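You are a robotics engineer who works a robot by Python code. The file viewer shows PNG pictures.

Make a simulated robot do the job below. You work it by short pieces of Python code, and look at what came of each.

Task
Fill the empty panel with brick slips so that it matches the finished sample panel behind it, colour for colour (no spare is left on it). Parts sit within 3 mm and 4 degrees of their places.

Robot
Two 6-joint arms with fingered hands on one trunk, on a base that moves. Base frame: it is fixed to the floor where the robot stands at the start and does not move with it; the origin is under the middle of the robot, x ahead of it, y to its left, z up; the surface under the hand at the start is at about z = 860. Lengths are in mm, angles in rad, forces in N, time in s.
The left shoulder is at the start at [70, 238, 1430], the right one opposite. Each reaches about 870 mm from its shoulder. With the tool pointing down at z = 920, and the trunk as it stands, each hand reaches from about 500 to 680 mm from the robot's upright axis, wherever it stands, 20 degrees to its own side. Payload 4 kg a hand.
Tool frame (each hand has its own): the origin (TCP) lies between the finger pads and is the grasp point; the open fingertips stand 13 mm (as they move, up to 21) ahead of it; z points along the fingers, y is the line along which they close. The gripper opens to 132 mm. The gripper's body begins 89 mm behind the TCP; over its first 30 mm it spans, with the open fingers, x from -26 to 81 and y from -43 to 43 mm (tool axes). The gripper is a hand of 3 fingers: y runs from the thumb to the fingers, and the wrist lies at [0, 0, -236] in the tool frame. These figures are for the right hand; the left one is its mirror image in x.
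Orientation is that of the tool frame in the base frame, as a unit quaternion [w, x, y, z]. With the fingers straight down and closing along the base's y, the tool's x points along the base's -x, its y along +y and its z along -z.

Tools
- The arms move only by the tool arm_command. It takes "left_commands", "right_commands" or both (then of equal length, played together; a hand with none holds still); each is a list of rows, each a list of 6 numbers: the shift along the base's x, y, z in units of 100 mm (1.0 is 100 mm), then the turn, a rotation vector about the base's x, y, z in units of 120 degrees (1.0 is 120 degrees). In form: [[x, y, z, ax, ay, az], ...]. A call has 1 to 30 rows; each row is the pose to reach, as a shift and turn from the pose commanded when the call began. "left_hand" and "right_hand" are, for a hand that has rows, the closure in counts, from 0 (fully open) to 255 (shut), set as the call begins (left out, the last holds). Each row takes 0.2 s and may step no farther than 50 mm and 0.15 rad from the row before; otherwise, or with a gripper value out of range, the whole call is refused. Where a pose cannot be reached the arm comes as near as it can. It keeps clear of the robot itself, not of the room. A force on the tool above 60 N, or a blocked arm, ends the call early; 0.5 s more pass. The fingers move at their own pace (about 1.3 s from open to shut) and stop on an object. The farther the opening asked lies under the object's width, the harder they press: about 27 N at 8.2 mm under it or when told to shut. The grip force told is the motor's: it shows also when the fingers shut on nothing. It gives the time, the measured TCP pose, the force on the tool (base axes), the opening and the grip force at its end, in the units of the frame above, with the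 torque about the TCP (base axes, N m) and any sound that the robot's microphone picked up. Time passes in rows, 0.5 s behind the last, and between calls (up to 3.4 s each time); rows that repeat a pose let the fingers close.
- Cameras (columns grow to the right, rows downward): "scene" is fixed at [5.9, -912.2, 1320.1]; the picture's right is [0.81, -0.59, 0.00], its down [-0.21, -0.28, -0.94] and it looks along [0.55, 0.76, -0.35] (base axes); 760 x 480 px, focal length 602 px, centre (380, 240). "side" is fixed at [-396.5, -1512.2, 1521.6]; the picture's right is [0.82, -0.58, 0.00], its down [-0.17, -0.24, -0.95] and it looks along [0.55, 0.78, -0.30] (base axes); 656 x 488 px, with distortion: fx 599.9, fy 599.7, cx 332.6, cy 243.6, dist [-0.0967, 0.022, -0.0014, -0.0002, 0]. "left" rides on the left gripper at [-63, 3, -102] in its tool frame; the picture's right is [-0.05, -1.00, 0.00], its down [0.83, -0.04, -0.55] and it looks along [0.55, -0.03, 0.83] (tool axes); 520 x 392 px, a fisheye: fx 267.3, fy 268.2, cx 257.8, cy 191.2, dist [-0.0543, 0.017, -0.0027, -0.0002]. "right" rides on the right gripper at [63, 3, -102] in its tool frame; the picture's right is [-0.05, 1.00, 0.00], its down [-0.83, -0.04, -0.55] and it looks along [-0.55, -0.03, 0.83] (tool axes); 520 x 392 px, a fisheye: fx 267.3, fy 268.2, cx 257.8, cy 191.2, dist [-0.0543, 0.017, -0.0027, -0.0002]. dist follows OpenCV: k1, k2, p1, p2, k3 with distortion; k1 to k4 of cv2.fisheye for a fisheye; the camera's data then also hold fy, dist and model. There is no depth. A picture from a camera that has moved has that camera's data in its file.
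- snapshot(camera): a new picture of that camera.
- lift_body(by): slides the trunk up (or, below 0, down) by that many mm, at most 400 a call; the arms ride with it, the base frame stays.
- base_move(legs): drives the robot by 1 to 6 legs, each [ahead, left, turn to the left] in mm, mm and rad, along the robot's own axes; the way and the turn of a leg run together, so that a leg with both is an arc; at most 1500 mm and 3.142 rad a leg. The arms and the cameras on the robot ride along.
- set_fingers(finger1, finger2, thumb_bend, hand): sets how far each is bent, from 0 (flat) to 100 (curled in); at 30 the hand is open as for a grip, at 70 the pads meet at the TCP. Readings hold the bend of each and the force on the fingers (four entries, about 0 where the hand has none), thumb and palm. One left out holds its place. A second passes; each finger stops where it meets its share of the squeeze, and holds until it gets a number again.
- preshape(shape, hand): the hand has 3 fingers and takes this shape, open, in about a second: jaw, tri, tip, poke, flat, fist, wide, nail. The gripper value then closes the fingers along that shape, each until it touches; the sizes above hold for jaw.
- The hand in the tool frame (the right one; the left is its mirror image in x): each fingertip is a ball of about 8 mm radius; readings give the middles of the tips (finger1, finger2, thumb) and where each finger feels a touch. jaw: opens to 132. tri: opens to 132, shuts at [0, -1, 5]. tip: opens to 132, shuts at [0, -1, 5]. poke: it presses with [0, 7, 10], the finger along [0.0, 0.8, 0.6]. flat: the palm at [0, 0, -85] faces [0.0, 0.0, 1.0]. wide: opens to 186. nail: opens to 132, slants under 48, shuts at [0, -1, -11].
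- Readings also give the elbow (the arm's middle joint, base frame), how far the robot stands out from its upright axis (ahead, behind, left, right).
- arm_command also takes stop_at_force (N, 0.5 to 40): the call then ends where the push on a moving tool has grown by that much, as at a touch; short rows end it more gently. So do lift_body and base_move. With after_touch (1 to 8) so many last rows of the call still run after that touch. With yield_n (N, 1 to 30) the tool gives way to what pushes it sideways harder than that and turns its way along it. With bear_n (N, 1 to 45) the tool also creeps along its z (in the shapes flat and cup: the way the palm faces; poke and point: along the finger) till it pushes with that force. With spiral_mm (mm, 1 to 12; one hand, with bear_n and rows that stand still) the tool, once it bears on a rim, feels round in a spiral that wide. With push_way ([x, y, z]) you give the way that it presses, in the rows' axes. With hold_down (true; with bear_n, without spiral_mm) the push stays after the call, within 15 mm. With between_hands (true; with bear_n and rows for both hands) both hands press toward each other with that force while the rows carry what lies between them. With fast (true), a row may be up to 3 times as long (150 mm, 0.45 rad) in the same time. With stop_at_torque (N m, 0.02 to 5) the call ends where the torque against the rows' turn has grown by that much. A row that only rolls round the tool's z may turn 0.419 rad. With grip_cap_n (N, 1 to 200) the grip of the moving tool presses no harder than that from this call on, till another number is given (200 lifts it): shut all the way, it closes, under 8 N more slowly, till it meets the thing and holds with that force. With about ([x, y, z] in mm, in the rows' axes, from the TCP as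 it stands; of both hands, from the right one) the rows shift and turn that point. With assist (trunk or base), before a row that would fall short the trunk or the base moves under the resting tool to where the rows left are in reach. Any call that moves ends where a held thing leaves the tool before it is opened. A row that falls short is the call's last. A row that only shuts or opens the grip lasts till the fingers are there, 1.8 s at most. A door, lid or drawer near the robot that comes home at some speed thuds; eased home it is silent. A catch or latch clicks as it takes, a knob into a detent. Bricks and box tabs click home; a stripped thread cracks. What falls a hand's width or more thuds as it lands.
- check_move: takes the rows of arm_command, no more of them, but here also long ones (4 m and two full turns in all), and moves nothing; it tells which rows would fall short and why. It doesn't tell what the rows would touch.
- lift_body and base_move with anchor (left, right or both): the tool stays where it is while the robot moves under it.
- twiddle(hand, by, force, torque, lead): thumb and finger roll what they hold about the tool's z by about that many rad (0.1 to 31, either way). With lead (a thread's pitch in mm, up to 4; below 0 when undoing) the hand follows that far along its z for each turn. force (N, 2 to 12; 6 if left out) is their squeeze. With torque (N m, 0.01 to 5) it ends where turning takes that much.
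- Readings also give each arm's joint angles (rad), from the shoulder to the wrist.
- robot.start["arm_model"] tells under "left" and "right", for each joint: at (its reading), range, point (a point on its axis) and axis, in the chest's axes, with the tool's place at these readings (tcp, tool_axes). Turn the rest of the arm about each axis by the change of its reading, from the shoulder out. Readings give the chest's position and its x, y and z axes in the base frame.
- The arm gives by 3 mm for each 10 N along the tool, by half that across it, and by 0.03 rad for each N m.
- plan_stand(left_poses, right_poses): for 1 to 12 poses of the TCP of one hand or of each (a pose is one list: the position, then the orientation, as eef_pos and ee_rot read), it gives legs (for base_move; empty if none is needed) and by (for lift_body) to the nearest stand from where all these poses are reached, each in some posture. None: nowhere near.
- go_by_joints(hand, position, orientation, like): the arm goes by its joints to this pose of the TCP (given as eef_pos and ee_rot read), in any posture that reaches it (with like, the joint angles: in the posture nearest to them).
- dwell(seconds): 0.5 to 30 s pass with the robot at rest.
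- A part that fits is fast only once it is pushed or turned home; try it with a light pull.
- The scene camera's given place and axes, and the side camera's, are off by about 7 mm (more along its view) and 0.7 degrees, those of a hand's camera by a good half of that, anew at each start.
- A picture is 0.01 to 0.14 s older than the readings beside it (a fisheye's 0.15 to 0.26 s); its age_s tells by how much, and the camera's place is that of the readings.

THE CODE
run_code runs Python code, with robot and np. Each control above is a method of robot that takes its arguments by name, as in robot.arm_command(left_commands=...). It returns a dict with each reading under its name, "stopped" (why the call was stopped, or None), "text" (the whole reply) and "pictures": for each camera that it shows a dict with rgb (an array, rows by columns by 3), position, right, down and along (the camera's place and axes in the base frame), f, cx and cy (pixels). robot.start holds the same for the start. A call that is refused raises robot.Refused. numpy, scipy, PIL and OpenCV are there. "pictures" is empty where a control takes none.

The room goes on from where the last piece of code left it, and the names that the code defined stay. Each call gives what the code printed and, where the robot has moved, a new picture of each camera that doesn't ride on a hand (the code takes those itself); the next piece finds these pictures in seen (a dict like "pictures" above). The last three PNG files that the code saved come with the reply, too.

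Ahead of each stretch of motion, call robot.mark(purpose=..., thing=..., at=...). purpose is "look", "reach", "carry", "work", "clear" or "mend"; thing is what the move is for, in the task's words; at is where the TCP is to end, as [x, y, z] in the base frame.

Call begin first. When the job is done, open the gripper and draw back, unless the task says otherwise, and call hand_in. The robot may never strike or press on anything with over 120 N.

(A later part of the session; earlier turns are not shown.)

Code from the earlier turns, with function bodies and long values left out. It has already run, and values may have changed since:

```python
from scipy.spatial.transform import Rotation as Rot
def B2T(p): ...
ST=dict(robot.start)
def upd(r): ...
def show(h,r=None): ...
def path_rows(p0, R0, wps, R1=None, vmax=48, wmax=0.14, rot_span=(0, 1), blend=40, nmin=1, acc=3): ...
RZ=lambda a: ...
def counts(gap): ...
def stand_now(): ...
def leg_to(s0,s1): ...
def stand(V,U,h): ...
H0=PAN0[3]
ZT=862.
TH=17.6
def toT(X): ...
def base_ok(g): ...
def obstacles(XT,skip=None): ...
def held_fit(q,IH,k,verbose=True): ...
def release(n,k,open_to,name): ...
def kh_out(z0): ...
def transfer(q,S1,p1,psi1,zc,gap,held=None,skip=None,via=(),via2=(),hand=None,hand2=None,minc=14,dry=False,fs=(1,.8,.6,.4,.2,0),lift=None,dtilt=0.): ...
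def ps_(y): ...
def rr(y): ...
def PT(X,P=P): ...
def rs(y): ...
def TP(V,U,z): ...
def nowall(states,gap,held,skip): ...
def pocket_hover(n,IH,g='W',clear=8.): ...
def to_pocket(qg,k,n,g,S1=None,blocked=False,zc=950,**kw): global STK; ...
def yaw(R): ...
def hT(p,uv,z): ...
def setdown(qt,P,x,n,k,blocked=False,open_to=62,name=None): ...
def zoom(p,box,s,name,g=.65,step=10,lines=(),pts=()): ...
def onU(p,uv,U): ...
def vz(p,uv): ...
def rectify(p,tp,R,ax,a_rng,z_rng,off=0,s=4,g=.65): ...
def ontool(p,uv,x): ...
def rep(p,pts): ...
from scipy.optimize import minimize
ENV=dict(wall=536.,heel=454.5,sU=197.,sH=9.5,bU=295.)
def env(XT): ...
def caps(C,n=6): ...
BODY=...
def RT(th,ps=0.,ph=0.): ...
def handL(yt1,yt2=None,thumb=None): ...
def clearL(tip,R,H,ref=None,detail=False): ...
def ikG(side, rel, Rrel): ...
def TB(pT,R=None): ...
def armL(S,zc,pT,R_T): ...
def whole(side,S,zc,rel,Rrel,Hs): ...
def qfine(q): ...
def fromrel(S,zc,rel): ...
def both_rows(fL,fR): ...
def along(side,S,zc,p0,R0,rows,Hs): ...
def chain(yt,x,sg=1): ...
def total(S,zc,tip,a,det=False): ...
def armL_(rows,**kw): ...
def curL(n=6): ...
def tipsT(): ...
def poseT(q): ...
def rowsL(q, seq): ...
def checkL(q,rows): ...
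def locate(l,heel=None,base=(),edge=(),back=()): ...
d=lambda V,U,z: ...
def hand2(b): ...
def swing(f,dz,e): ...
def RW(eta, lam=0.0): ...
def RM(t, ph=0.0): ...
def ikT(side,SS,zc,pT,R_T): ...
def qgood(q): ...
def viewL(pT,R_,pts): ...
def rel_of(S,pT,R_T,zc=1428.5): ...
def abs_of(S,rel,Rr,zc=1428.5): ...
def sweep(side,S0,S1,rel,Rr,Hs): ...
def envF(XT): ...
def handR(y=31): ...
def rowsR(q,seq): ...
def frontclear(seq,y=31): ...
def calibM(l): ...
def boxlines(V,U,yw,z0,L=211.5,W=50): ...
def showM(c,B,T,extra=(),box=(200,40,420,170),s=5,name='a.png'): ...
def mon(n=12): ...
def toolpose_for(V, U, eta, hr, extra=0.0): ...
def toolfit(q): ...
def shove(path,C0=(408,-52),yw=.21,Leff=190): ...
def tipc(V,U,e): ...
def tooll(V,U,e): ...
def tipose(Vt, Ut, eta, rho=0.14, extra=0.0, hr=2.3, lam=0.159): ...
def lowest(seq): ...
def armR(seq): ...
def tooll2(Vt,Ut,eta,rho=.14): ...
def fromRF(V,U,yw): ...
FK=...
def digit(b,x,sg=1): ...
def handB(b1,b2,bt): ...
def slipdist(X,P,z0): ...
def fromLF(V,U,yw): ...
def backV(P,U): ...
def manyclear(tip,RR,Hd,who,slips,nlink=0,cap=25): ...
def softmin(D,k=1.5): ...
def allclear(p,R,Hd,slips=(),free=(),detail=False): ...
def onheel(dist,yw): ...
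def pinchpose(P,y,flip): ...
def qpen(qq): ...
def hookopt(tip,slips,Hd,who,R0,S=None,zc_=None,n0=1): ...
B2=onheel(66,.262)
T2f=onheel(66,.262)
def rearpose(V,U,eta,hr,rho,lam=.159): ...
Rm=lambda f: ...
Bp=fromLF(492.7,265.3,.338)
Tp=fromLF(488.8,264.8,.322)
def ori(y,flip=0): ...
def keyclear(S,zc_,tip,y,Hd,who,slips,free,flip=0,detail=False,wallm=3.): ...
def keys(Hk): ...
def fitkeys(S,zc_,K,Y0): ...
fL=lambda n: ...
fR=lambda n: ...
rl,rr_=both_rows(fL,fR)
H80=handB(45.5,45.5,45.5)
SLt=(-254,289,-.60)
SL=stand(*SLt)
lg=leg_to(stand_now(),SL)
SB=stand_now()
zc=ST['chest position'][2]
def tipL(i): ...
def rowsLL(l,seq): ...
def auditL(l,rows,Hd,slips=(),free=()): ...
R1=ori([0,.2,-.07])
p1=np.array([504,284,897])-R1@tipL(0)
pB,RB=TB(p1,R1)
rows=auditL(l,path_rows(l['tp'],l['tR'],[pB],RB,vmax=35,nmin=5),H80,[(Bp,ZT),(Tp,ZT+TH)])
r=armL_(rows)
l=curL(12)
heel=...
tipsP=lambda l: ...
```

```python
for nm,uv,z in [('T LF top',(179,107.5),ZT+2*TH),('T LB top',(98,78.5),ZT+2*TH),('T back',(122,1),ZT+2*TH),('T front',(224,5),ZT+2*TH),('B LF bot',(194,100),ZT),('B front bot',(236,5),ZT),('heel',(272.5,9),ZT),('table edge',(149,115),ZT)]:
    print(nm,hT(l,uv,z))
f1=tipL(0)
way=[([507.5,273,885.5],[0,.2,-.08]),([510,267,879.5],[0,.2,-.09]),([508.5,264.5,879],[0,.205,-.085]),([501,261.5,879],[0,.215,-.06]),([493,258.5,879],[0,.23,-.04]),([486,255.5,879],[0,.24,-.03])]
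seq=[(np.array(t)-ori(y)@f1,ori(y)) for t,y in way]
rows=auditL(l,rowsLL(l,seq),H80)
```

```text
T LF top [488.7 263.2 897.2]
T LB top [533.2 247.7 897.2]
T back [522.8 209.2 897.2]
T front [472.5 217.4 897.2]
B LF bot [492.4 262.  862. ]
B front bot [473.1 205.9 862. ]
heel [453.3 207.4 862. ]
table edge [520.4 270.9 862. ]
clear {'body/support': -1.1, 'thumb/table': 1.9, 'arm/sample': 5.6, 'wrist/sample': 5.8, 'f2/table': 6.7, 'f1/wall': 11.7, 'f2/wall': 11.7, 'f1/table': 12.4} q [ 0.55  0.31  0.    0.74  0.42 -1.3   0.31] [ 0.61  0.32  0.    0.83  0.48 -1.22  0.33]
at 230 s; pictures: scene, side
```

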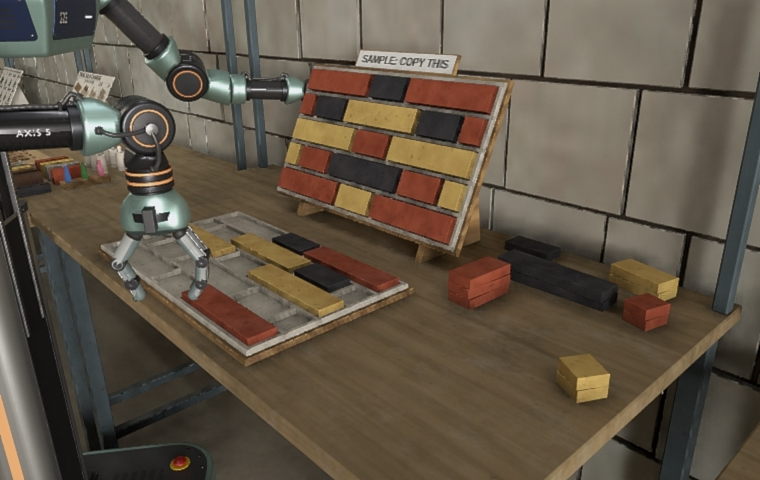

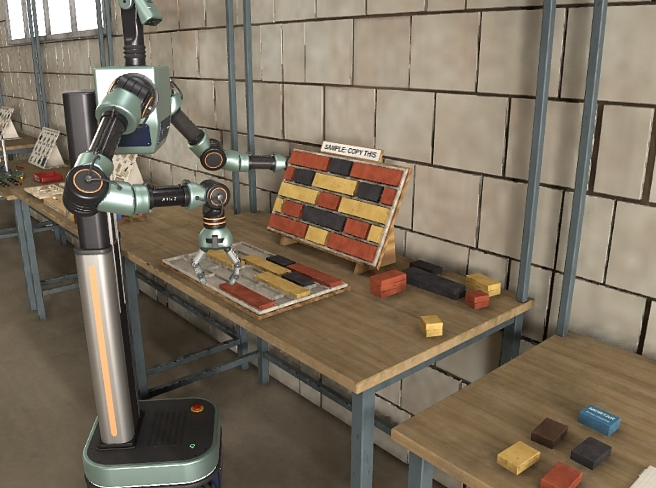

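```python
def handNow():
    T=np.array(ST['left_fingertips']); ks=sorted(FK); yy=[FK[k][2][0] for k in ks]; out={}
    for nm,t,sg in zip(('f1','f2','thumb'),T,(1,1,-1)):
        b=np.interp(sg*t[1],yy[::-1],ks[::-1]); D=digit(b,t[0],sg); w=np.clip((np.arange(len(D))-6)/12,0,1)[:,None]; D[:,:3]+=w*(t-D[-1,:3]); out[nm]=D
    out['body']=BODY; out['wrist']=np.array([(0,0,-236,45.)]); return out
def allclear(p,R,Hd,slips=(),free=(),detail=False,tb=0.):
    out={}
    for nm,L in Hd.items():
        X=p+L[:,:3]@R.T
        for k,dd in env(X).items():
            dd=dd-L[:,3]
            if k=='table': dd=np.where(X[:,0]>530,99,dd+(0 if detail else 3))
            out[nm+'/'+k]=dd.min()
        for i,(P,z0) in enumerate(slips):
            dd=slipdist(X,P,z0)-L[:,3]
            if nm in free: dd[-7:]+=np.array([3,3,3,4,5,6,9.])
            out[nm+'/slip%d'%i]=dd.min()
    return {k:round(float(v),1) for k,v in sorted(out.items(),key=lambda a:a[1]) if v<15} if detail else np.array(list(out.values()))
HN=handNow(); Snow=np.r_[B2T(SB[:2]),SB[2]-H0]; Bp=fromLF(492.5,262.6,.335); Tp=fromLF(488.7,263.2,.33)
for tip,sl in [([510,266,881.5],[(Bp,ZT),(Tp,ZT+TH)]),([498,261,881.5],[]),([486,255.5,881.5],[(B2,ZT),(T2f,ZT+TH)])]:
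    s=minimize(lambda y:-softmin(keyclear(Snow,zc,tip,y,HN,'f1',sl,('f1',)))+8*(y[0]**2),[0,.27,0],method='Nelder-Mead',options=dict(xatol=.005,fatol=.02))
    print(tip,s.x.round(3),keyclear(Snow,zc,tip,s.x,HN,'f1',sl,('f1',),detail=True,wallm=0))
```

```text
[510, 266, 881.5] [0.   0.21 0.  ] ([('f2/table', 3.7), ('f1/slip1', 7.4), ('f2/wall', 8.0), ('f1/wall', 8.1)], array([ 0.72,  0.32,  0.  ,  0.56,  0.46, -1.26,  0.24]), {'sample': 14.6})
[498, 261, 881.5] [0.   0.23 0.  ] ([('f2/table', 3.2), ('thumb/table', 8.7), ('body/support', 9.6), ('f1/table', 11.5)], array([ 0.64,  0.32,  0.  ,  0.69,  0.49, -1.29,  0.28]), {'sample': 14.3})
[486, 255.5, 881.5] [-0.   0.3  0. ] ([('f2/table', 1.8), ('f1/slip1', 4.9), ('f1/slip0', 6.5), ('body/support', 7.7)], array([ 0.56,  0.33,  0.  ,  0.8 ,  0.58, -1.3 ,  0.28]), {'sample': 20.5})
at 230 s; pictures: none, as the robot has not moved
```

```python
way=[([507.5,273,887],[0,.2,-.04]),([510,266.5,882],[0,.205,-.01]),([508.5,264,881.7],[0,.21,0]),([501,261,881.7],[0,.225,.02]),([493,258,881.7],[0,.24,.045]),([486,255,881.7],[0,.255,.07])]
seq=[(np.array(t)-ori(y)@f1,ori(y)) for t,y in way]
rows=auditL(l,rowsLL(l,seq),HN)
robot.mark(purpose='work',thing='left end of the two long red brick slips: steer it away from the wall',at=TB(seq[-1][0]).round(0).tolist())
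r=armL_(rows,stop_at_force=8)
l=curL(12); print(poseT(l))
zoom(l,(70,0,330,200),4,'a.png',g=.45,step=10,lines=heel,pts=tipsP(l))
```

```text
clear {'f2/table': 2.9, 'body/support': 5.7, 'thumb/table': 8.6, 'f2/wall': 8.6, 'f1/wall': 8.7, 'f1/table': 11.7, 'arm/sample': 11.8} q [ 0.63  0.31  0.    0.56  0.45 -1.34  0.25] [ 0.72  0.33  0.    0.73  0.52 -1.25  0.3 ]
left t 232.8 pos [820.7 406.7 886.8] yaw 0.098 tilt [ -35.62 -256.06] F [1.8, 3.2, 1.5] T [0.06, -0.09, 0.17] gap 82.1 grip 0.2 q [0.614, 0.332, 0.0, 0.752, 0.539, -1.377, 0.29] stop None
tips [[-12.0, 48.3, 4.3], [11.9, 48.9, 7.1], [0.6, -49.0, 4.2]] ff [3.2, 0.1, 0.0, 0.1, 0.0, 0.0] f1 at [486.5 257.5 881.8] f2 [486.8 279.9 873. ]
(array([438.49, 270.68, 885.99]), array([[-0.01,  1.  , -0.06],
       [ 0.97, -0.01, -0.25],
       [-0.25, -0.06, -0.97]]))
at 233 s; pictures: scene, side, a.png
```

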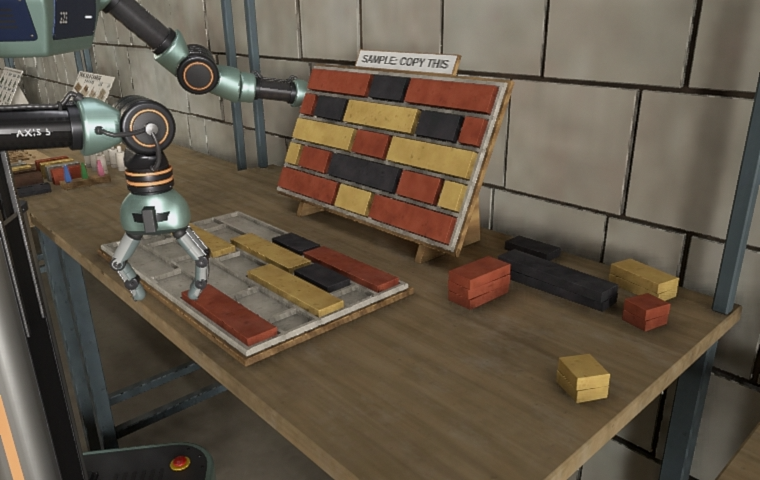

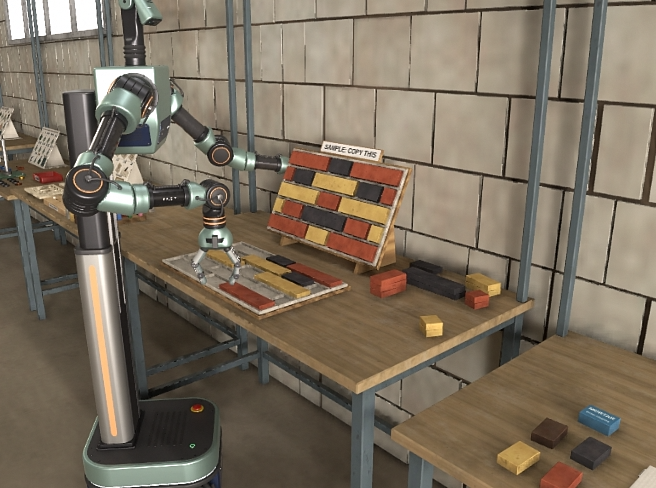

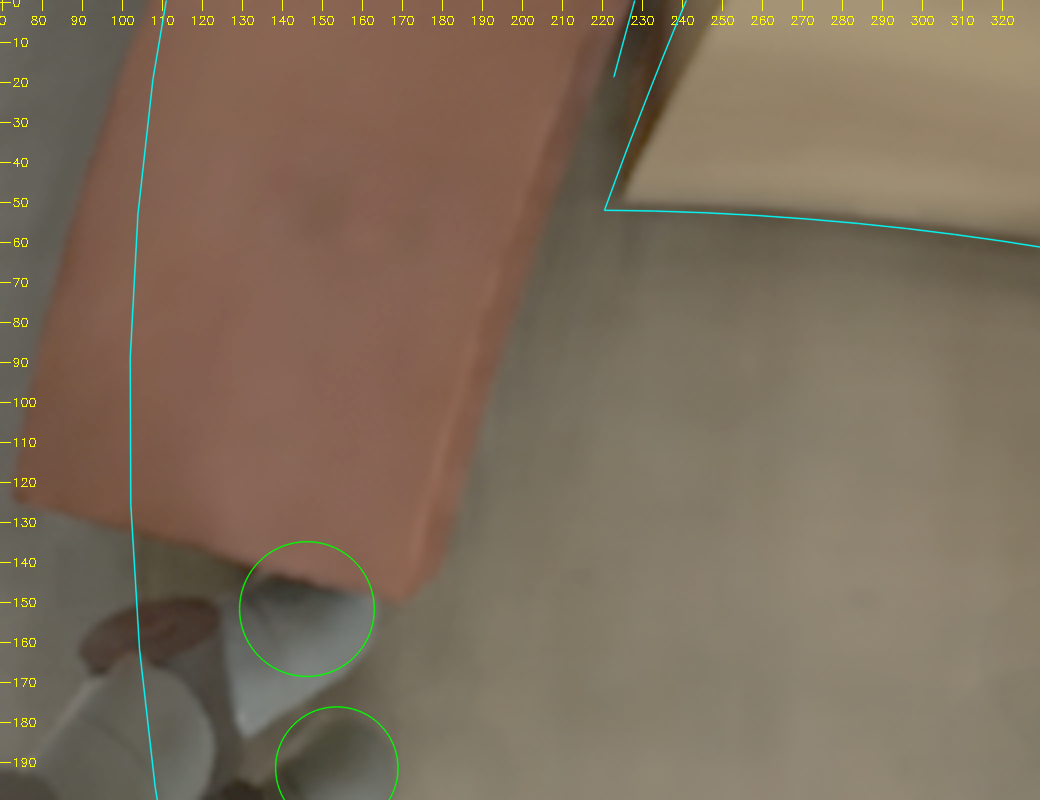

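```python
for nm,uv,z in [('T LF top',(170,150),ZT+2*TH),('T LB top',(72.5,124),ZT+2*TH),('T back',(108,1),ZT+2*TH),('T front',(207,30),ZT+2*TH),('B LF bot',(179,143),ZT),('B front bot',(222,5),ZT),('B front bot',(205,55),ZT),('heel',(224.5,50),ZT),('table edge',(105.5,140),ZT)]:
    print(nm,hT(l,uv,z))
```

```text
T LF top [470.9 253.8 897.2]
T LB top [517.9 241.  897.2]
T back [502.8 187.2 897.2]
T front [458.  206.4 897.2]
B LF bot [474.6 256.8 862. ]
B front bot [455.6 181.6 862. ]
B front bot [462.4 210.6 862. ]
heel [452.6 207.8 862. ]
table edge [519. 254. 862.]
at 233 s; pictures: none, as the robot has not moved
```

```python
Bp=fromLF(473.3,253.6,.262); Tp=fromLF(471,253.8,.27); ENV.update(heel=453.2,sU=199.5,sH=9.5)
SLP=[(Bp,ZT),(Tp,ZT+TH)]; print(backV(Bp,230),backV(Tp,230),backV(Tp,208))
def opt3(tip,y0,Hd,who,sl,free,w=0):
    y0=np.array(y0,float); return minimize(lambda y:-softmin(keyclear(Snow,zc,tip,y,Hd,who,sl,free,wallm=1))+w*((y-y0)**2).sum(),y0,method='Nelder-Mead',options=dict(xatol=.004,fatol=.02,initial_simplex=y0+np.r_[[[0,0,0]],np.eye(3)*.08])).x
for tip in ([524,230,882],[523.5,233,882],[524,230,880],[523.5,233,884]):
    y=opt3(tip,[-.05,.42,-.12],HN,'f2',SLP,('f2',),5); R=ori(y); p=np.array(tip)-R@tipL(1)
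    print(tip,y.round(3),p.round(1),[(p+R@tipL(i)).round(1) for i in (0,2)],allclear(p,R,HN,SLP,(),True),keyclear(Snow,zc,tip,y,HN,'f2',SLP,('f2',),detail=True,wallm=0)[1:])
```

```text
518.7379171370012 516.2927059443323 510.20402695508164
[524, 230, 882] [-0.08  0.43 -0.15] [473.9 222.9 886.7] [array([521.4, 209.6, 894.4]), array([425.9, 222.3, 876. ])] {'f2/slip1': -3.5, 'f2/slip0': -2.4, 'f2/wall': -1.0, 'f1/wall': 1.2, 'f1/slip1': 1.8, 'body/support': 5.3, 'thumb/support': 5.3, 'thumb/table': 6.0, 'f1/slip0': 8.8, 'f2/table': 12.0} (array([ 0.66,  0.3 ,  0.  ,  0.62,  0.67, -1.08,  0.13]), {'sample': 8.7})
[523.5, 233, 882] [-0.05  0.43 -0.11] [473.7 225.3 888.3] [array([521.5, 212.5, 894.4]), array([425.3, 224.3, 879.2])] {'f2/slip1': -4.2, 'f2/slip0': -3.5, 'f2/wall': -1.2, 'f1/wall': 0.4, 'f1/slip1': 1.2, 'thumb/support': 7.3, 'f1/slip0': 8.5, 'thumb/table': 9.2, 'body/support': 10.0, 'f2/table': 12.0} (array([ 0.69,  0.3 ,  0.  ,  0.58,  0.67, -1.1 ,  0.14]), {'sample': 9.7})
[524, 230, 880] [-0.08  0.43 -0.14] [473.9 223.2 884.9] [array([521.4, 209.5, 892.4]), array([425.8, 222.9, 874.5])] {'f2/slip1': -3.5, 'f2/slip0': -2.9, 'f2/wall': -1.2, 'f1/wall': 1.1, 'f1/slip1': 1.5, 'thumb/table': 4.5, 'body/support': 5.8, 'thumb/support': 5.9, 'f1/slip0': 7.0, 'f2/table': 10.0} (array([ 0.68,  0.3 ,  0.  ,  0.59,  0.67, -1.08,  0.11]), {'sample': 8.7})
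[523.5, 233, 884] [-0.06  0.43 -0.13] [473.6 225.1 889.4] [array([521.4, 212.4, 896.4]), array([425.4, 223.9, 879.4])] {'f2/slip1': -4.0, 'f2/slip0': -2.2, 'f2/wall': -0.7, 'f1/wall': 1.0, 'f1/slip1': 1.4, 'thumb/support': 6.9, 'body/support': 7.6, 'thumb/table': 9.4, 'f1/slip0': 10.2, 'f2/table': 14.0} (array([ 0.66,  0.3 ,  0.  ,  0.63,  0.66, -1.1 ,  0.16]), {'sample': 9.3})
at 233 s; pictures: none, as the robot has not moved
```

```python
yh=np.array([-.07,.43,-.14]); Rh=ori(yh); f2=tipL(1)
way=[([483.5,254.5,882],[0,.265,.09]),([480.5,252.5,882],[0,.275,.105]),([481,253,882],[0,.275,.105]),([484,258,890],[-.01,.29,.07]),([490,257,905],[-.025,.33,.0]),([503,247,917],[-.045,.38,-.07]),([515,232,921],[-.06,.415,-.12])]
seq=[(np.array(t)-ori(y)@f1,ori(y)) for t,y in way]+[(np.array([523,242,907])-Rh@f2,Rh)]
rows=rowsLL(l,seq); auditL(l,rows[:3],HN); B4=fromLF(469.5,250.5,.25); T4=fromLF(467.5,250.5,.26); auditL(l,rows[3:],HN,[(B4,ZT),(T4,ZT+TH)])
```

```text
clear {'f2/table': 2.8, 'body/support': 7.7, 'f1/table': 12.0, 'arm/sample': 15.4} q [ 0.69  0.32  0.    0.6   0.54 -1.36  0.23] [ 0.69  0.32  0.    0.62  0.55 -1.35  0.24]
clear {'f2/wall': -0.2, 'f1/wall': 1.8, 'f1/slip1': 3.5, 'f2/slip1': 4.9, 'f1/slip0': 7.0, 'f2/table': 10.4, 'body/support': 11.2, 'arm/sample': 17.6} q [ 0.54  0.34  0.    0.72  0.58 -1.37  0.2 ] [ 0.63  0.37  0.    0.89  0.68 -1.19  0.27]
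at 233 s; pictures: scene, side
```

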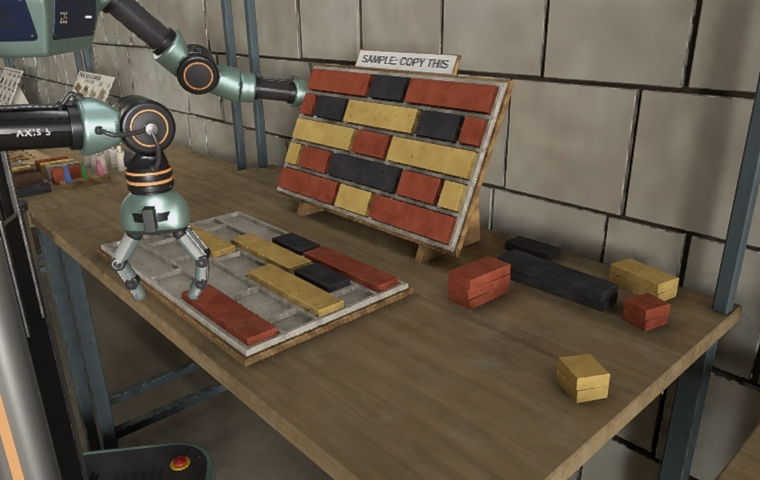

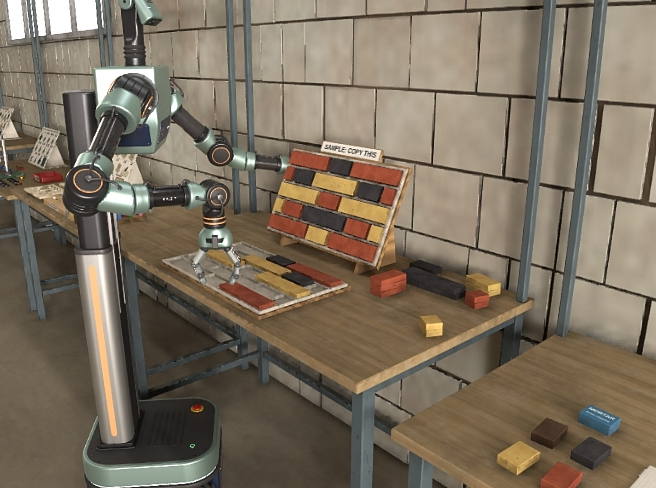

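```python
seq[-1]=(np.array([522,243,907])-Rh@f2,Rh); rows=rowsLL(l,seq)
r=armL_(rows[:3],stop_at_force=9)
l1=curL(8)
robot.mark(purpose='reach',thing='two long red brick slips: straddle their left end',at=TB(np.array([523,230,882])-Rh@f2).round(0).tolist())
if ST['stopped'] is None:
    R3=Rot.from_rotvec(rows[2,3:]*np.radians(120)); rows2=np.array([np.r_[rw[:3]-rows[2,:3],(Rot.from_rotvec(rw[3:]*np.radians(120))*R3.inv()).as_rotvec()/np.radians(120)] for rw in rows[3:]])
    r=armL_(rows2)
l=curL(12); print(poseT(l))
zoom(l,(70,0,400,260),3,'a.png',g=.45,step=10,lines=heel,pts=tipsP(l))
```

```text
left t 233.8 pos [815.6 402.5 888.3] yaw 0.076 tilt [ -74.19 -280.7 ] F [0.9, 2.3, 1.1] T [0.05, -0.08, 0.16] gap 80.7 grip 0.0 q [0.648, 0.332, 0.0, 0.695, 0.567, -1.395, 0.253] stop None
tips [[-12.2, 47.6, 6.5], [11.9, 48.9, 7.1], [0.6, -49.0, 4.2]] ff [2.9, 0.1, 0.0, 0.1, 0.1, 0.0] f1 at [480.3 252.  880.1] f2 [481.6 275.  872.8]
left t 235.2 pos [855.6 374.1 912.7] yaw 0.087 tilt [ 147.44 -409.61] F [0.3, 0.1, 0.1] T [-0.02, -0.02, -0.01] gap 81.1 grip 0.1 q [0.557, 0.346, 0.0, 0.874, 0.688, -1.22, 0.223] stop None
tips [[-12.6, 48.1, 6.5], [11.9, 48.9, 7.1], [0.6, -49.0, 4.2]] ff [0.0, 0.1, 0.0, 0.0, 0.0, 0.0] f1 at [517.3 218.9 917.6] f2 [519.9 240.8 906.9]
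(array([469.81, 234.14, 912.24]), array([[ 0.07,  0.99,  0.1 ],
       [ 0.91, -0.02, -0.42],
       [-0.42,  0.12, -0.9 ]]))
at 235 s; pictures: scene, side, a.png
```

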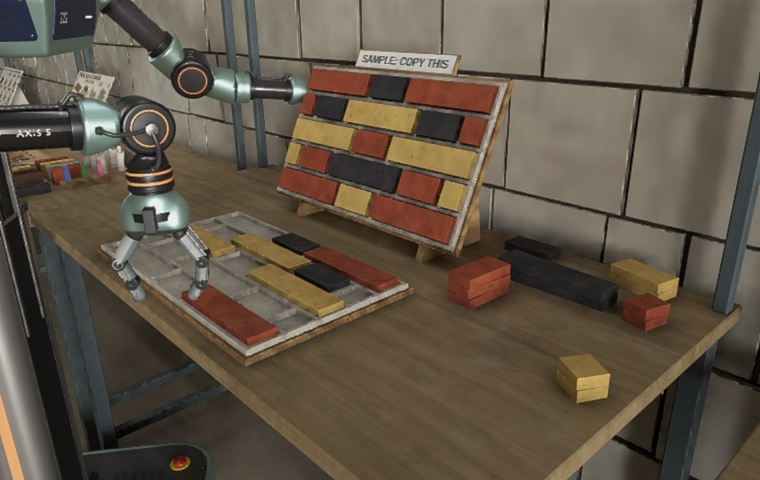

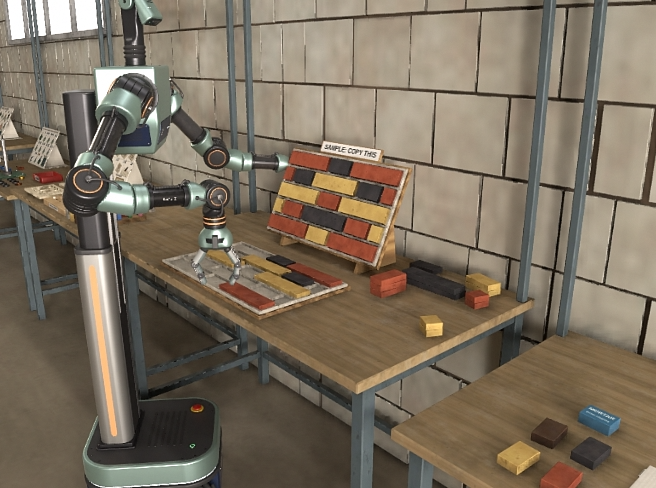

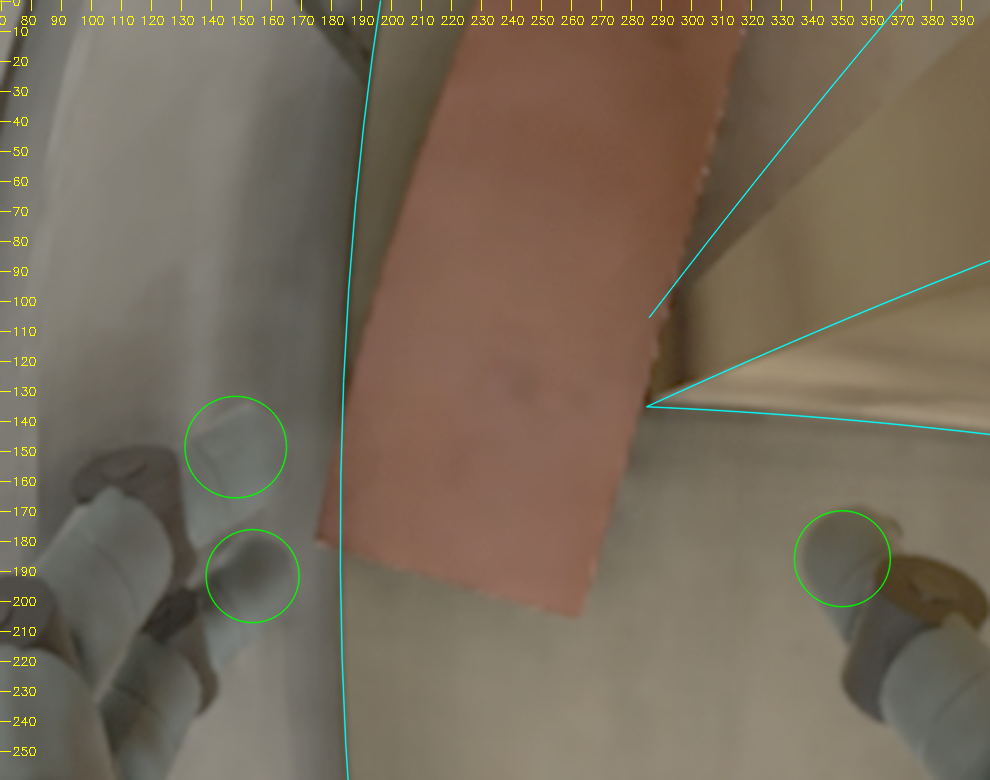

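```python
for nm,uv,z in [('T LF top',(262.5,205),ZT+2*TH),('T LB top',(175,180),ZT+2*TH),('T back',(223,1),ZT+2*TH),('T back',(192,108),ZT+2*TH),('T front',(318,10),ZT+2*TH),('T front',(288,115),ZT+2*TH),('heel',(287,133.5),ZT),('table edge',(182.5,230),ZT)]:
    print(nm,hT(l,uv,z))
print(toT(l['position'])); HN=handNow(); f1=tipL(0); f2=tipL(1); th=tipL(2)
```

```text
T LF top [464.6 246.5 897.2]
T LB top [511.7 235.7 897.2]
T back [490.6 132.1 897.2]
T back [503.  197.6 897.2]
T front [437.6 138.5 897.2]
T front [453.6 201.1 897.2]
heel [453.3 207.9 862. ]
table edge [521.9 274.6 862. ]
[[ 455.47  219.46 1028.88]]
at 235 s; pictures: none, as the robot has not moved
```

```python
Bp=fromLF(466.3,246.3,.225); Tp=fromLF(464.6,246.5,.235)
way=[([521,236,897],[-.06,.43,-.135]),([521.5,231,887],[-.05,.43,-.13]),([521.5,229.5,880],[-.04,.43,-.125]),([519,231,877],[-.03,.425,-.115]),([516,235,875.8],[-.015,.42,-.105]),([513,239,875.3],[0,.42,-.1])]
seq=[(np.array(t)-ori(y)@f2,ori(y)) for t,y in way]
rows=rowsLL(l,seq); auditL(l,rows[:3],HN,[(Bp,ZT),(Tp,ZT+TH)]); auditL(l,rows[3:],HN); print([(p+R@th).round(1) for p,R in seq])
r=armL_(rows[:3],stop_at_force=6)
l=curL(8); print(poseT(l))
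zoom(l,(70,0,400,260),3,'a.png',g=.45,step=10,lines=heel+boxlines(*Tp,ZT+TH),pts=tipsP(l))
```

```text
clear {'f2/slip0': -0.4, 'f2/slip1': -0.3, 'f2/wall': 1.2, 'thumb/support': 2.3, 'f1/wall': 2.7, 'f1/slip1': 3.6, 'arm/sample': 5.5, 'thumb/table': 6.2, 'body/support': 6.5, 'f1/slip0': 7.4, 'f2/table': 10.0} q [ 0.61  0.29  0.    0.6   0.66 -1.15  0.16] [ 0.67  0.32  0.    0.74  0.66 -1.08  0.19]
clear {'body/support': 2.0, 'thumb/support': 3.2, 'f2/wall': 3.6, 'thumb/table': 3.6, 'f1/wall': 4.8, 'f2/table': 5.3, 'arm/sample': 5.3} q [ 0.62  0.29  0.    0.6   0.65 -1.11  0.17] [ 0.67  0.3   0.    0.67  0.65 -1.08  0.22]
[array([422.9, 227.3, 892.3]), array([423.5, 221.5, 882.8]), array([423.5, 219.3, 876.2]), array([421. , 220.2, 874. ]), array([418.1, 223.1, 873.7]), array([415.3, 225.9, 873.6])]
left t 236.8 pos [861.4 360.6 887. ] yaw 0.118 tilt [ 156.56 -404.27] F [-0.8, 0.2, 0.5] T [0.02, -0.02, -0.02] gap 81.1 grip 0.0 q [0.621, 0.302, 0.0, 0.702, 0.658, -1.114, 0.195] stop None
tips [[-12.6, 48.1, 6.5], [11.9, 48.9, 7.1], [0.6, -49.0, 4.2]] ff [0.2, 0.0, 0.0, 0.1, 0.0, 0.0] f1 at [521.5 206.3 891.7] f2 [523.4 228.3 881. ]
(array([473.55, 220.01, 886.63]), array([[ 0.04,  0.99,  0.11],
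       [ 0.91,  0.01, -0.42],
       [-0.42,  0.12, -0.9 ]]))
at 237 s; pictures: scene, side, a.png
```

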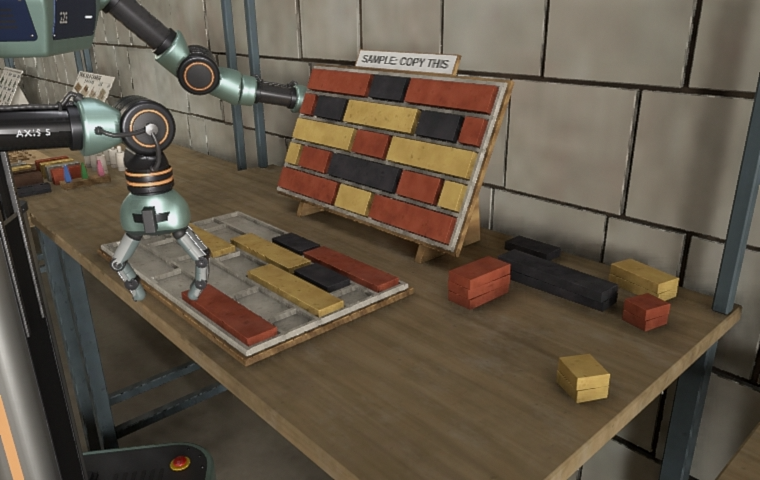

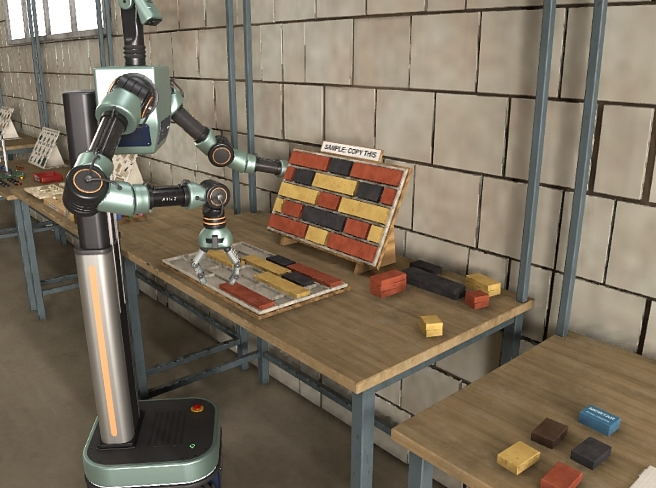

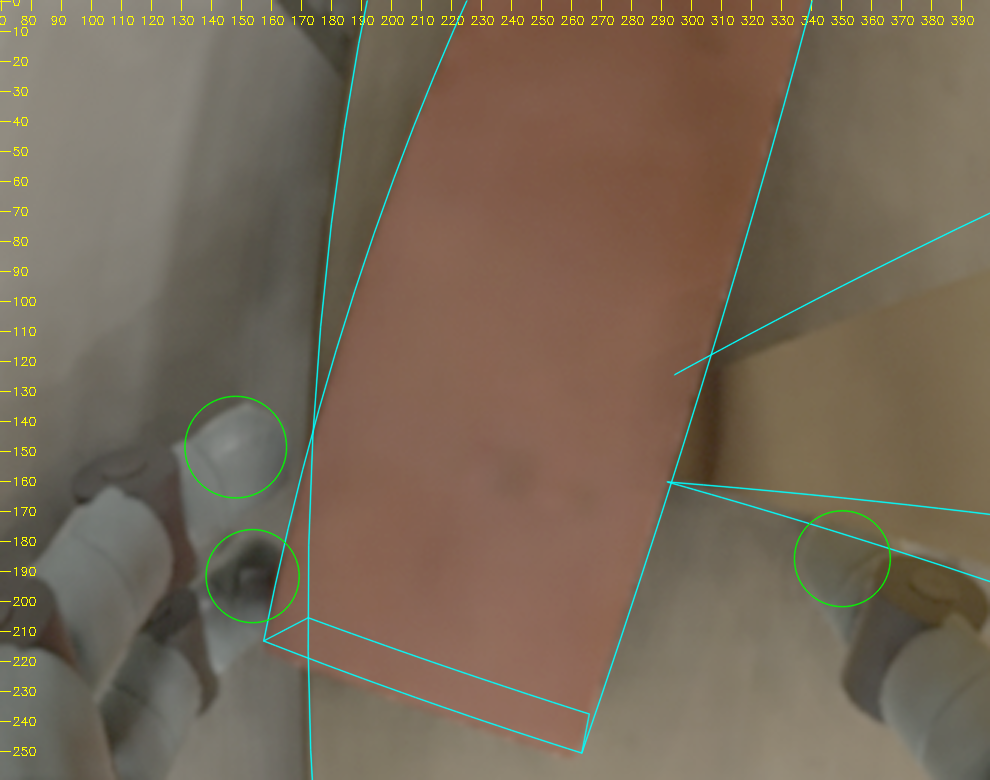

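```python
rows=rowsLL(l,seq[3:]); print(rows[:,:3]*100)
robot.mark(purpose='work',thing='two long red brick slips: turn them square about the support',at=TB(seq[-1][0]).round(0).tolist())
r=armL_(rows,stop_at_force=13)
l=curL(8); print(poseT(l))
zoom(l,(70,0,400,290),3,'a.png',g=.45,step=10,lines=heel,pts=tipsP(l))
```

```text
[[ -4.44   1.76  -3.41]
 [ -7.64   4.86  -4.21]
 [-10.83   7.89  -4.48]]
left t 238.0 pos [852.3 367.1 883. ] yaw 0.151 tilt [ 152.93 -396.86] F [6.3, -2.5, 2.7] T [0.01, -0.13, -0.17] gap 84.4 grip 0.1 q [0.572, 0.312, 0.0, 0.773, 0.658, -1.136, 0.255] stop None
tips [[-11.9, 47.9, 4.9], [12.5, 54.0, 4.7], [0.6, -49.0, 4.2]] ff [0.8, 5.6, 0.1, 0.0, 0.0, 0.1] f1 at [514.  216.9 888.4] f2 [520.2 239.5 879.2]
(array([465.93, 227.84, 883.08]), array([[ 0.  ,  0.99,  0.11],
       [ 0.91,  0.04, -0.41],
       [-0.41,  0.1 , -0.91]]))
at 238 s; pictures: scene, side, a.png
```

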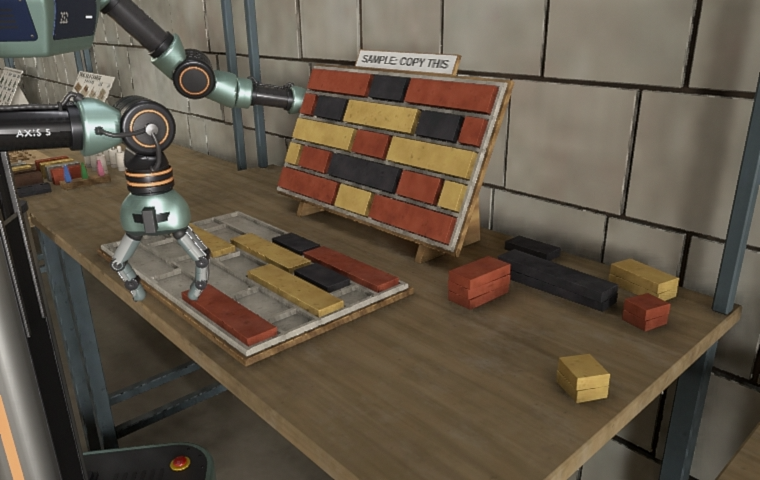

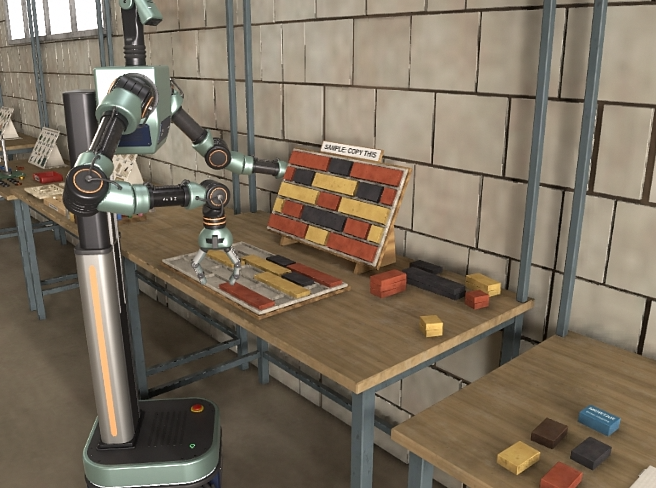

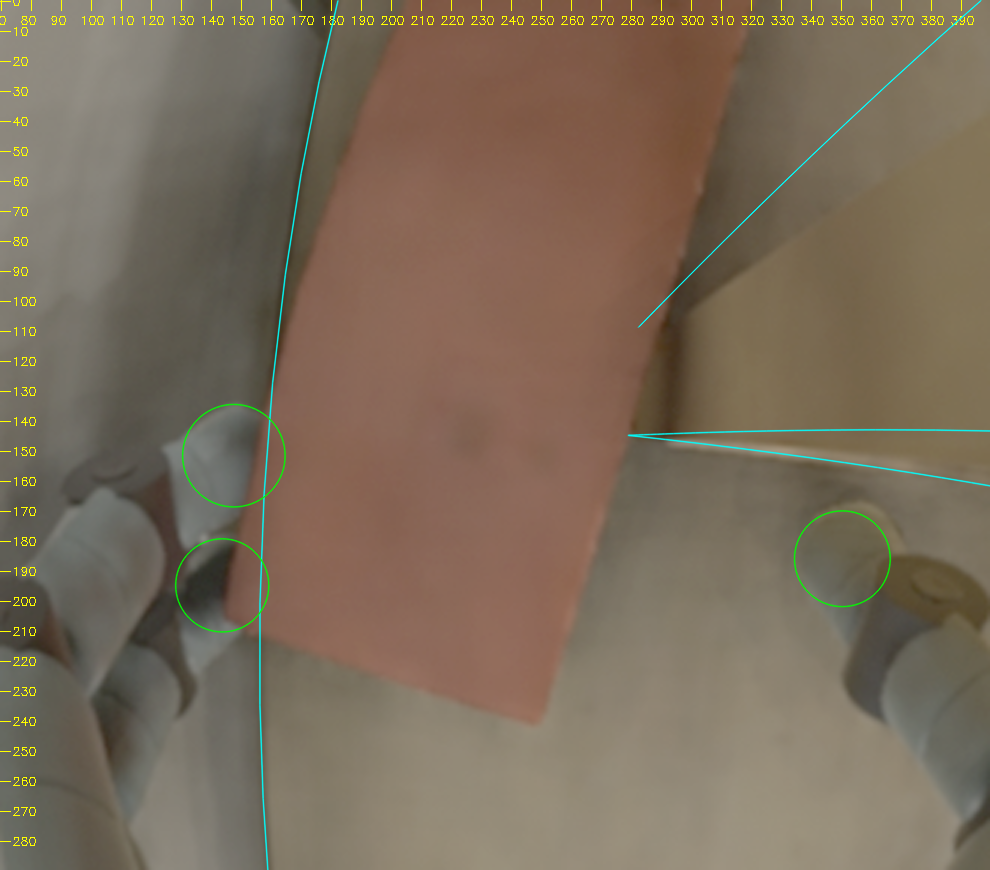

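```python
for nm,uv,z in [('T LF top',(250,242),ZT+2*TH),('T LB top',(144,206),ZT+2*TH),('T back',(204,1),ZT+2*TH),('T back',(166,110),ZT+2*TH),('T front',(319,10),ZT+2*TH),('T front',(292,108),ZT+2*TH),('table edge',(157,230),ZT)]:
    print(nm,hT(l,uv,z))
print(toT(l['tp']+np.array(ST['left_fingertips'])@l['tR'].T).round(1),ST['left_touch'],ST['left_bend'])
```

```text
T LF top [462.1 249.6 897.2]
T LB top [510.2 240.4 897.2]
T back [493.1 146.1 897.2]
T back [502.2 198.7 897.2]
T front [442.6 148.3 897.2]
T front [451.  194.9 897.2]
table edge [520.2 263.7 862. ]
[[514.  216.9 888.4]
 [520.2 239.5 879.2]
 [417.7 224.7 874.1]] [[-9.6, 42.7, 3.8], [12.9, 48.5, 7.0], None] [45.0, 42.0, 45.0]
at 238 s; pictures: none, as the robot has not moved
```

```python
f2n=np.array([12,48.9,5.5]); y=[-.11,.42,-.09]; R=ori(y); p=np.array([518.5,232.5,879])-R@f2n
print(p,[(p+R@np.array(t)).round(1) for t in [(-12,48,5),(0.5,-49,4.2),(0.5,-16,4.8)]])
# the arm is deflected by the load: take the row from the pose that was commanded
pc,Rc=seq[-1]; pc=pc+np.array([0,0,0.])
Bp=fromLF(463.4,249.3,.17); Tp=fromLF(462.1,249.6,.187)
print(allclear(p,R,HN,[(Bp,ZT),(Tp,ZT+TH)],(),True),armL(SB,zc,p,R),pc,poseT(l)[0])
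row=np.r_[RZ(H0)@(p-pc)/100,Rot.from_matrix(RZ(H0)@R@Rc.T@RZ(-H0)).as_rotvec()/np.radians(120)]; print(row)
robot.mark(purpose='reach',thing='two long red brick slips: pinch their left end',at=TB(p).round(0).tolist())
r=armL_([row*.5,row],stop_at_force=8)
l=curL(8); print(poseT(l),tipsT(),ST['left_touch'])
zoom(l,(70,0,400,290),3,'a.png',g=.45,step=10,lines=heel+boxlines(*Tp,ZT+TH)[:1],pts=tipsP(l))
```

```text
[468.45 227.45 884.88] [array([515.2, 211. , 889.2]), array([420. , 229.7, 876.8]), array([452.8, 227.1, 879. ])]
{'f2/slip0': -0.7, 'f2/slip1': -0.3, 'f1/slip1': 1.2, 'f2/wall': 2.5, 'f1/slip0': 3.5, 'f1/wall': 5.3, 'body/support': 6.5, 'thumb/table': 6.8, 'f2/table': 7.6, 'thumb/support': 12.8} (array([ 0.75,  0.3 ,  0.  ,  0.46,  0.67, -1.11,  0.03]), {'sample': 11.3, 'sign': 196.6, 'wall': 63.5, 'post': 278.8, 'table': 208.2, 'support': 88.0, 'panel': 271.7}) [463.64 229.02 882.15] [465.93 227.84 883.08]
[ 0.05 -0.01  0.03 -0.    0.   -0.05]
left t 238.9 pos [858.1 370.4 885.7] yaw 0.048 tilt [  98.4  -405.98] F [4.9, 1.4, 0.9] T [0.03, -0.08, 0.0] gap 80.2 grip 0.0 q [0.672, 0.318, 0.0, 0.609, 0.684, -1.152, 0.091] stop None
tips [[-12.2, 48.6, 4.8], [11.9, 46.7, 4.9], [0.6, -49.0, 4.2]] ff [0.0, 4.7, 0.1, 0.1, 0.0, 0.0] f1 at [518.3 214.4 889.3] f2 [518.6 236.3 879.2]
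(array([470.83, 230.42, 884.51]), array([[ 0.09,  0.99,  0.05],
       [ 0.91, -0.06, -0.41],
       [-0.41,  0.09, -0.91]])) [[518.3  214.37 889.33]
 [518.62 236.33 879.22]
 [422.38 232.22 876.21]] [None, [13.6, 40.7, 6.6], None]
at 239 s; pictures: scene, side, a.png
```

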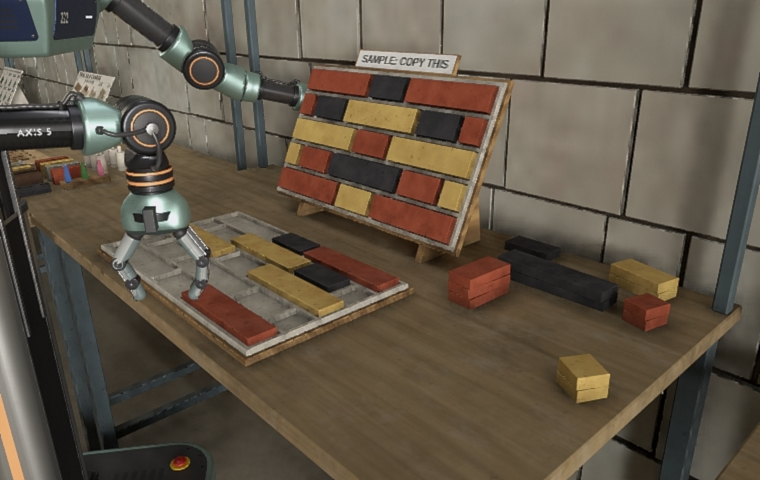

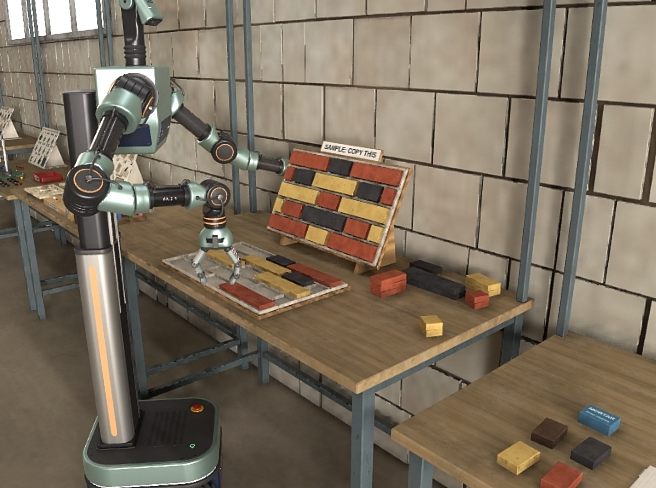

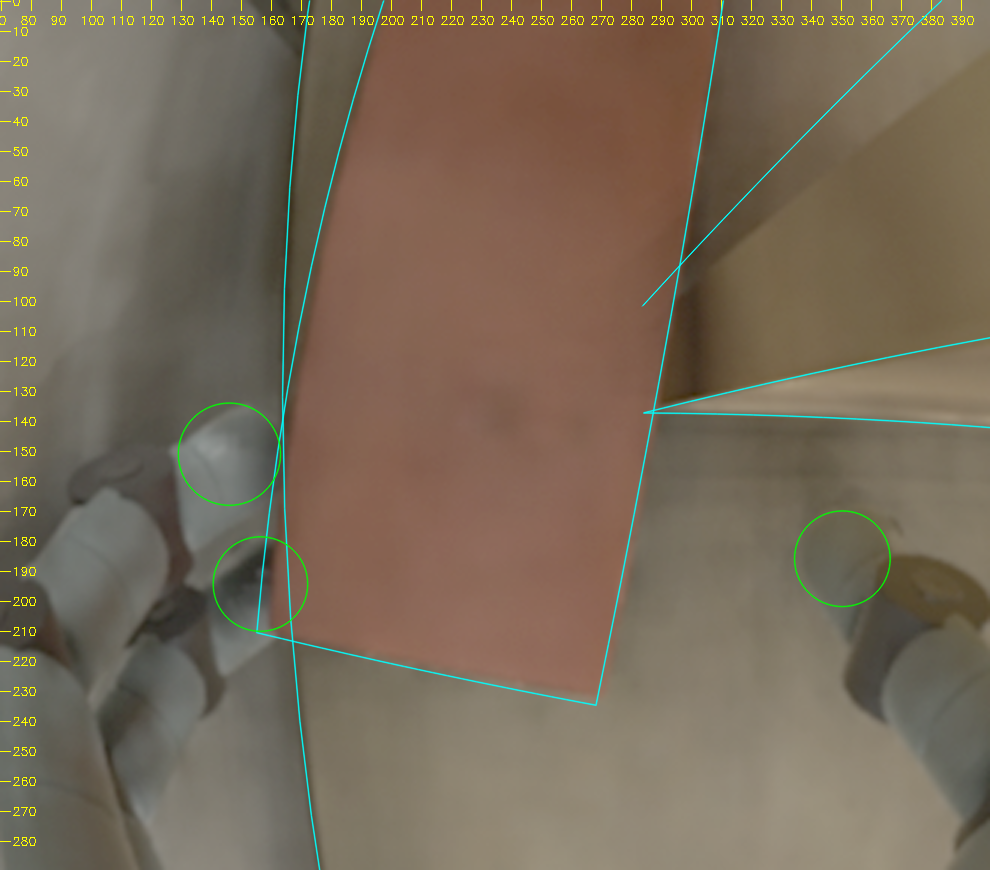

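```python
r=armL_([d(0,-4.5,-1.5)],stop_at_force=8)
r=upd(robot.set_fingers(finger1=70,finger2=70,thumb_bend=80,hand='left')); show('left'); print(ST['left_fingertips'],ST['left_finger forces'],ST['left_bend'],ST['left_touch'])
l=curL(8); print(poseT(l),tipsT(),ST['left_finger forces'])
zoom(l,(70,0,400,290),3,'a.png',g=.45,step=10,lines=heel+boxlines(*Tp,ZT+TH)[:1],pts=tipsP(l))
```

```text
left t 239.6 pos [856.6 366.4 882.8] yaw 0.046 tilt [  96.79 -407.63] F [3.9, 0.8, 1.6] T [0.03, -0.07, 0.05] gap 80.2 grip 0.0 q [0.688, 0.309, 0.0, 0.579, 0.675, -1.138, 0.087] stop None
tips [[-11.5, 49.1, 6.3], [11.9, 46.7, 4.9], [0.6, -49.0, 4.2]] ff [0.0, 4.1, 0.0, 0.0, 0.1, 0.0] f1 at [518.5 209.5 886.2] f2 [518.2 231.5 877.6]
left t 240.8 pos [855.8 364.6 883.3] yaw 0.047 tilt [  99.54 -407.53] F [2.3, 1.0, 3.7] T [0.02, -0.13, 0.03] gap 46.5 grip 15.8 q [0.689, 0.307, 0.0, 0.576, 0.677, -1.136, 0.084] stop None
[[-12.2, 44.8, 6.8], [11.8, 45.9, 9.1], [-0.1, -14.6, 3.0]] [10.0, 6.4, 0.0, 0.0, 14.5, 0.1] [47.0, 46.0, 65.0] [[-10.2, 39.5, 6.2], [11.6, 41.1, 7.8], [0.5, -10.1, 4.3]]
(array([469.25, 224.9 , 882.95]), array([[ 0.09,  0.99,  0.05],
       [ 0.91, -0.06, -0.42],
       [-0.41,  0.09, -0.91]])) [[513.02 208.21 885.7 ]
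 [516.47 228.95 873.86]
 [454.89 224.47 878.99]] [10.0, 6.4, 0.0, 0.0, 14.5, 0.1]
at 241 s; pictures: scene, side, a.png
```

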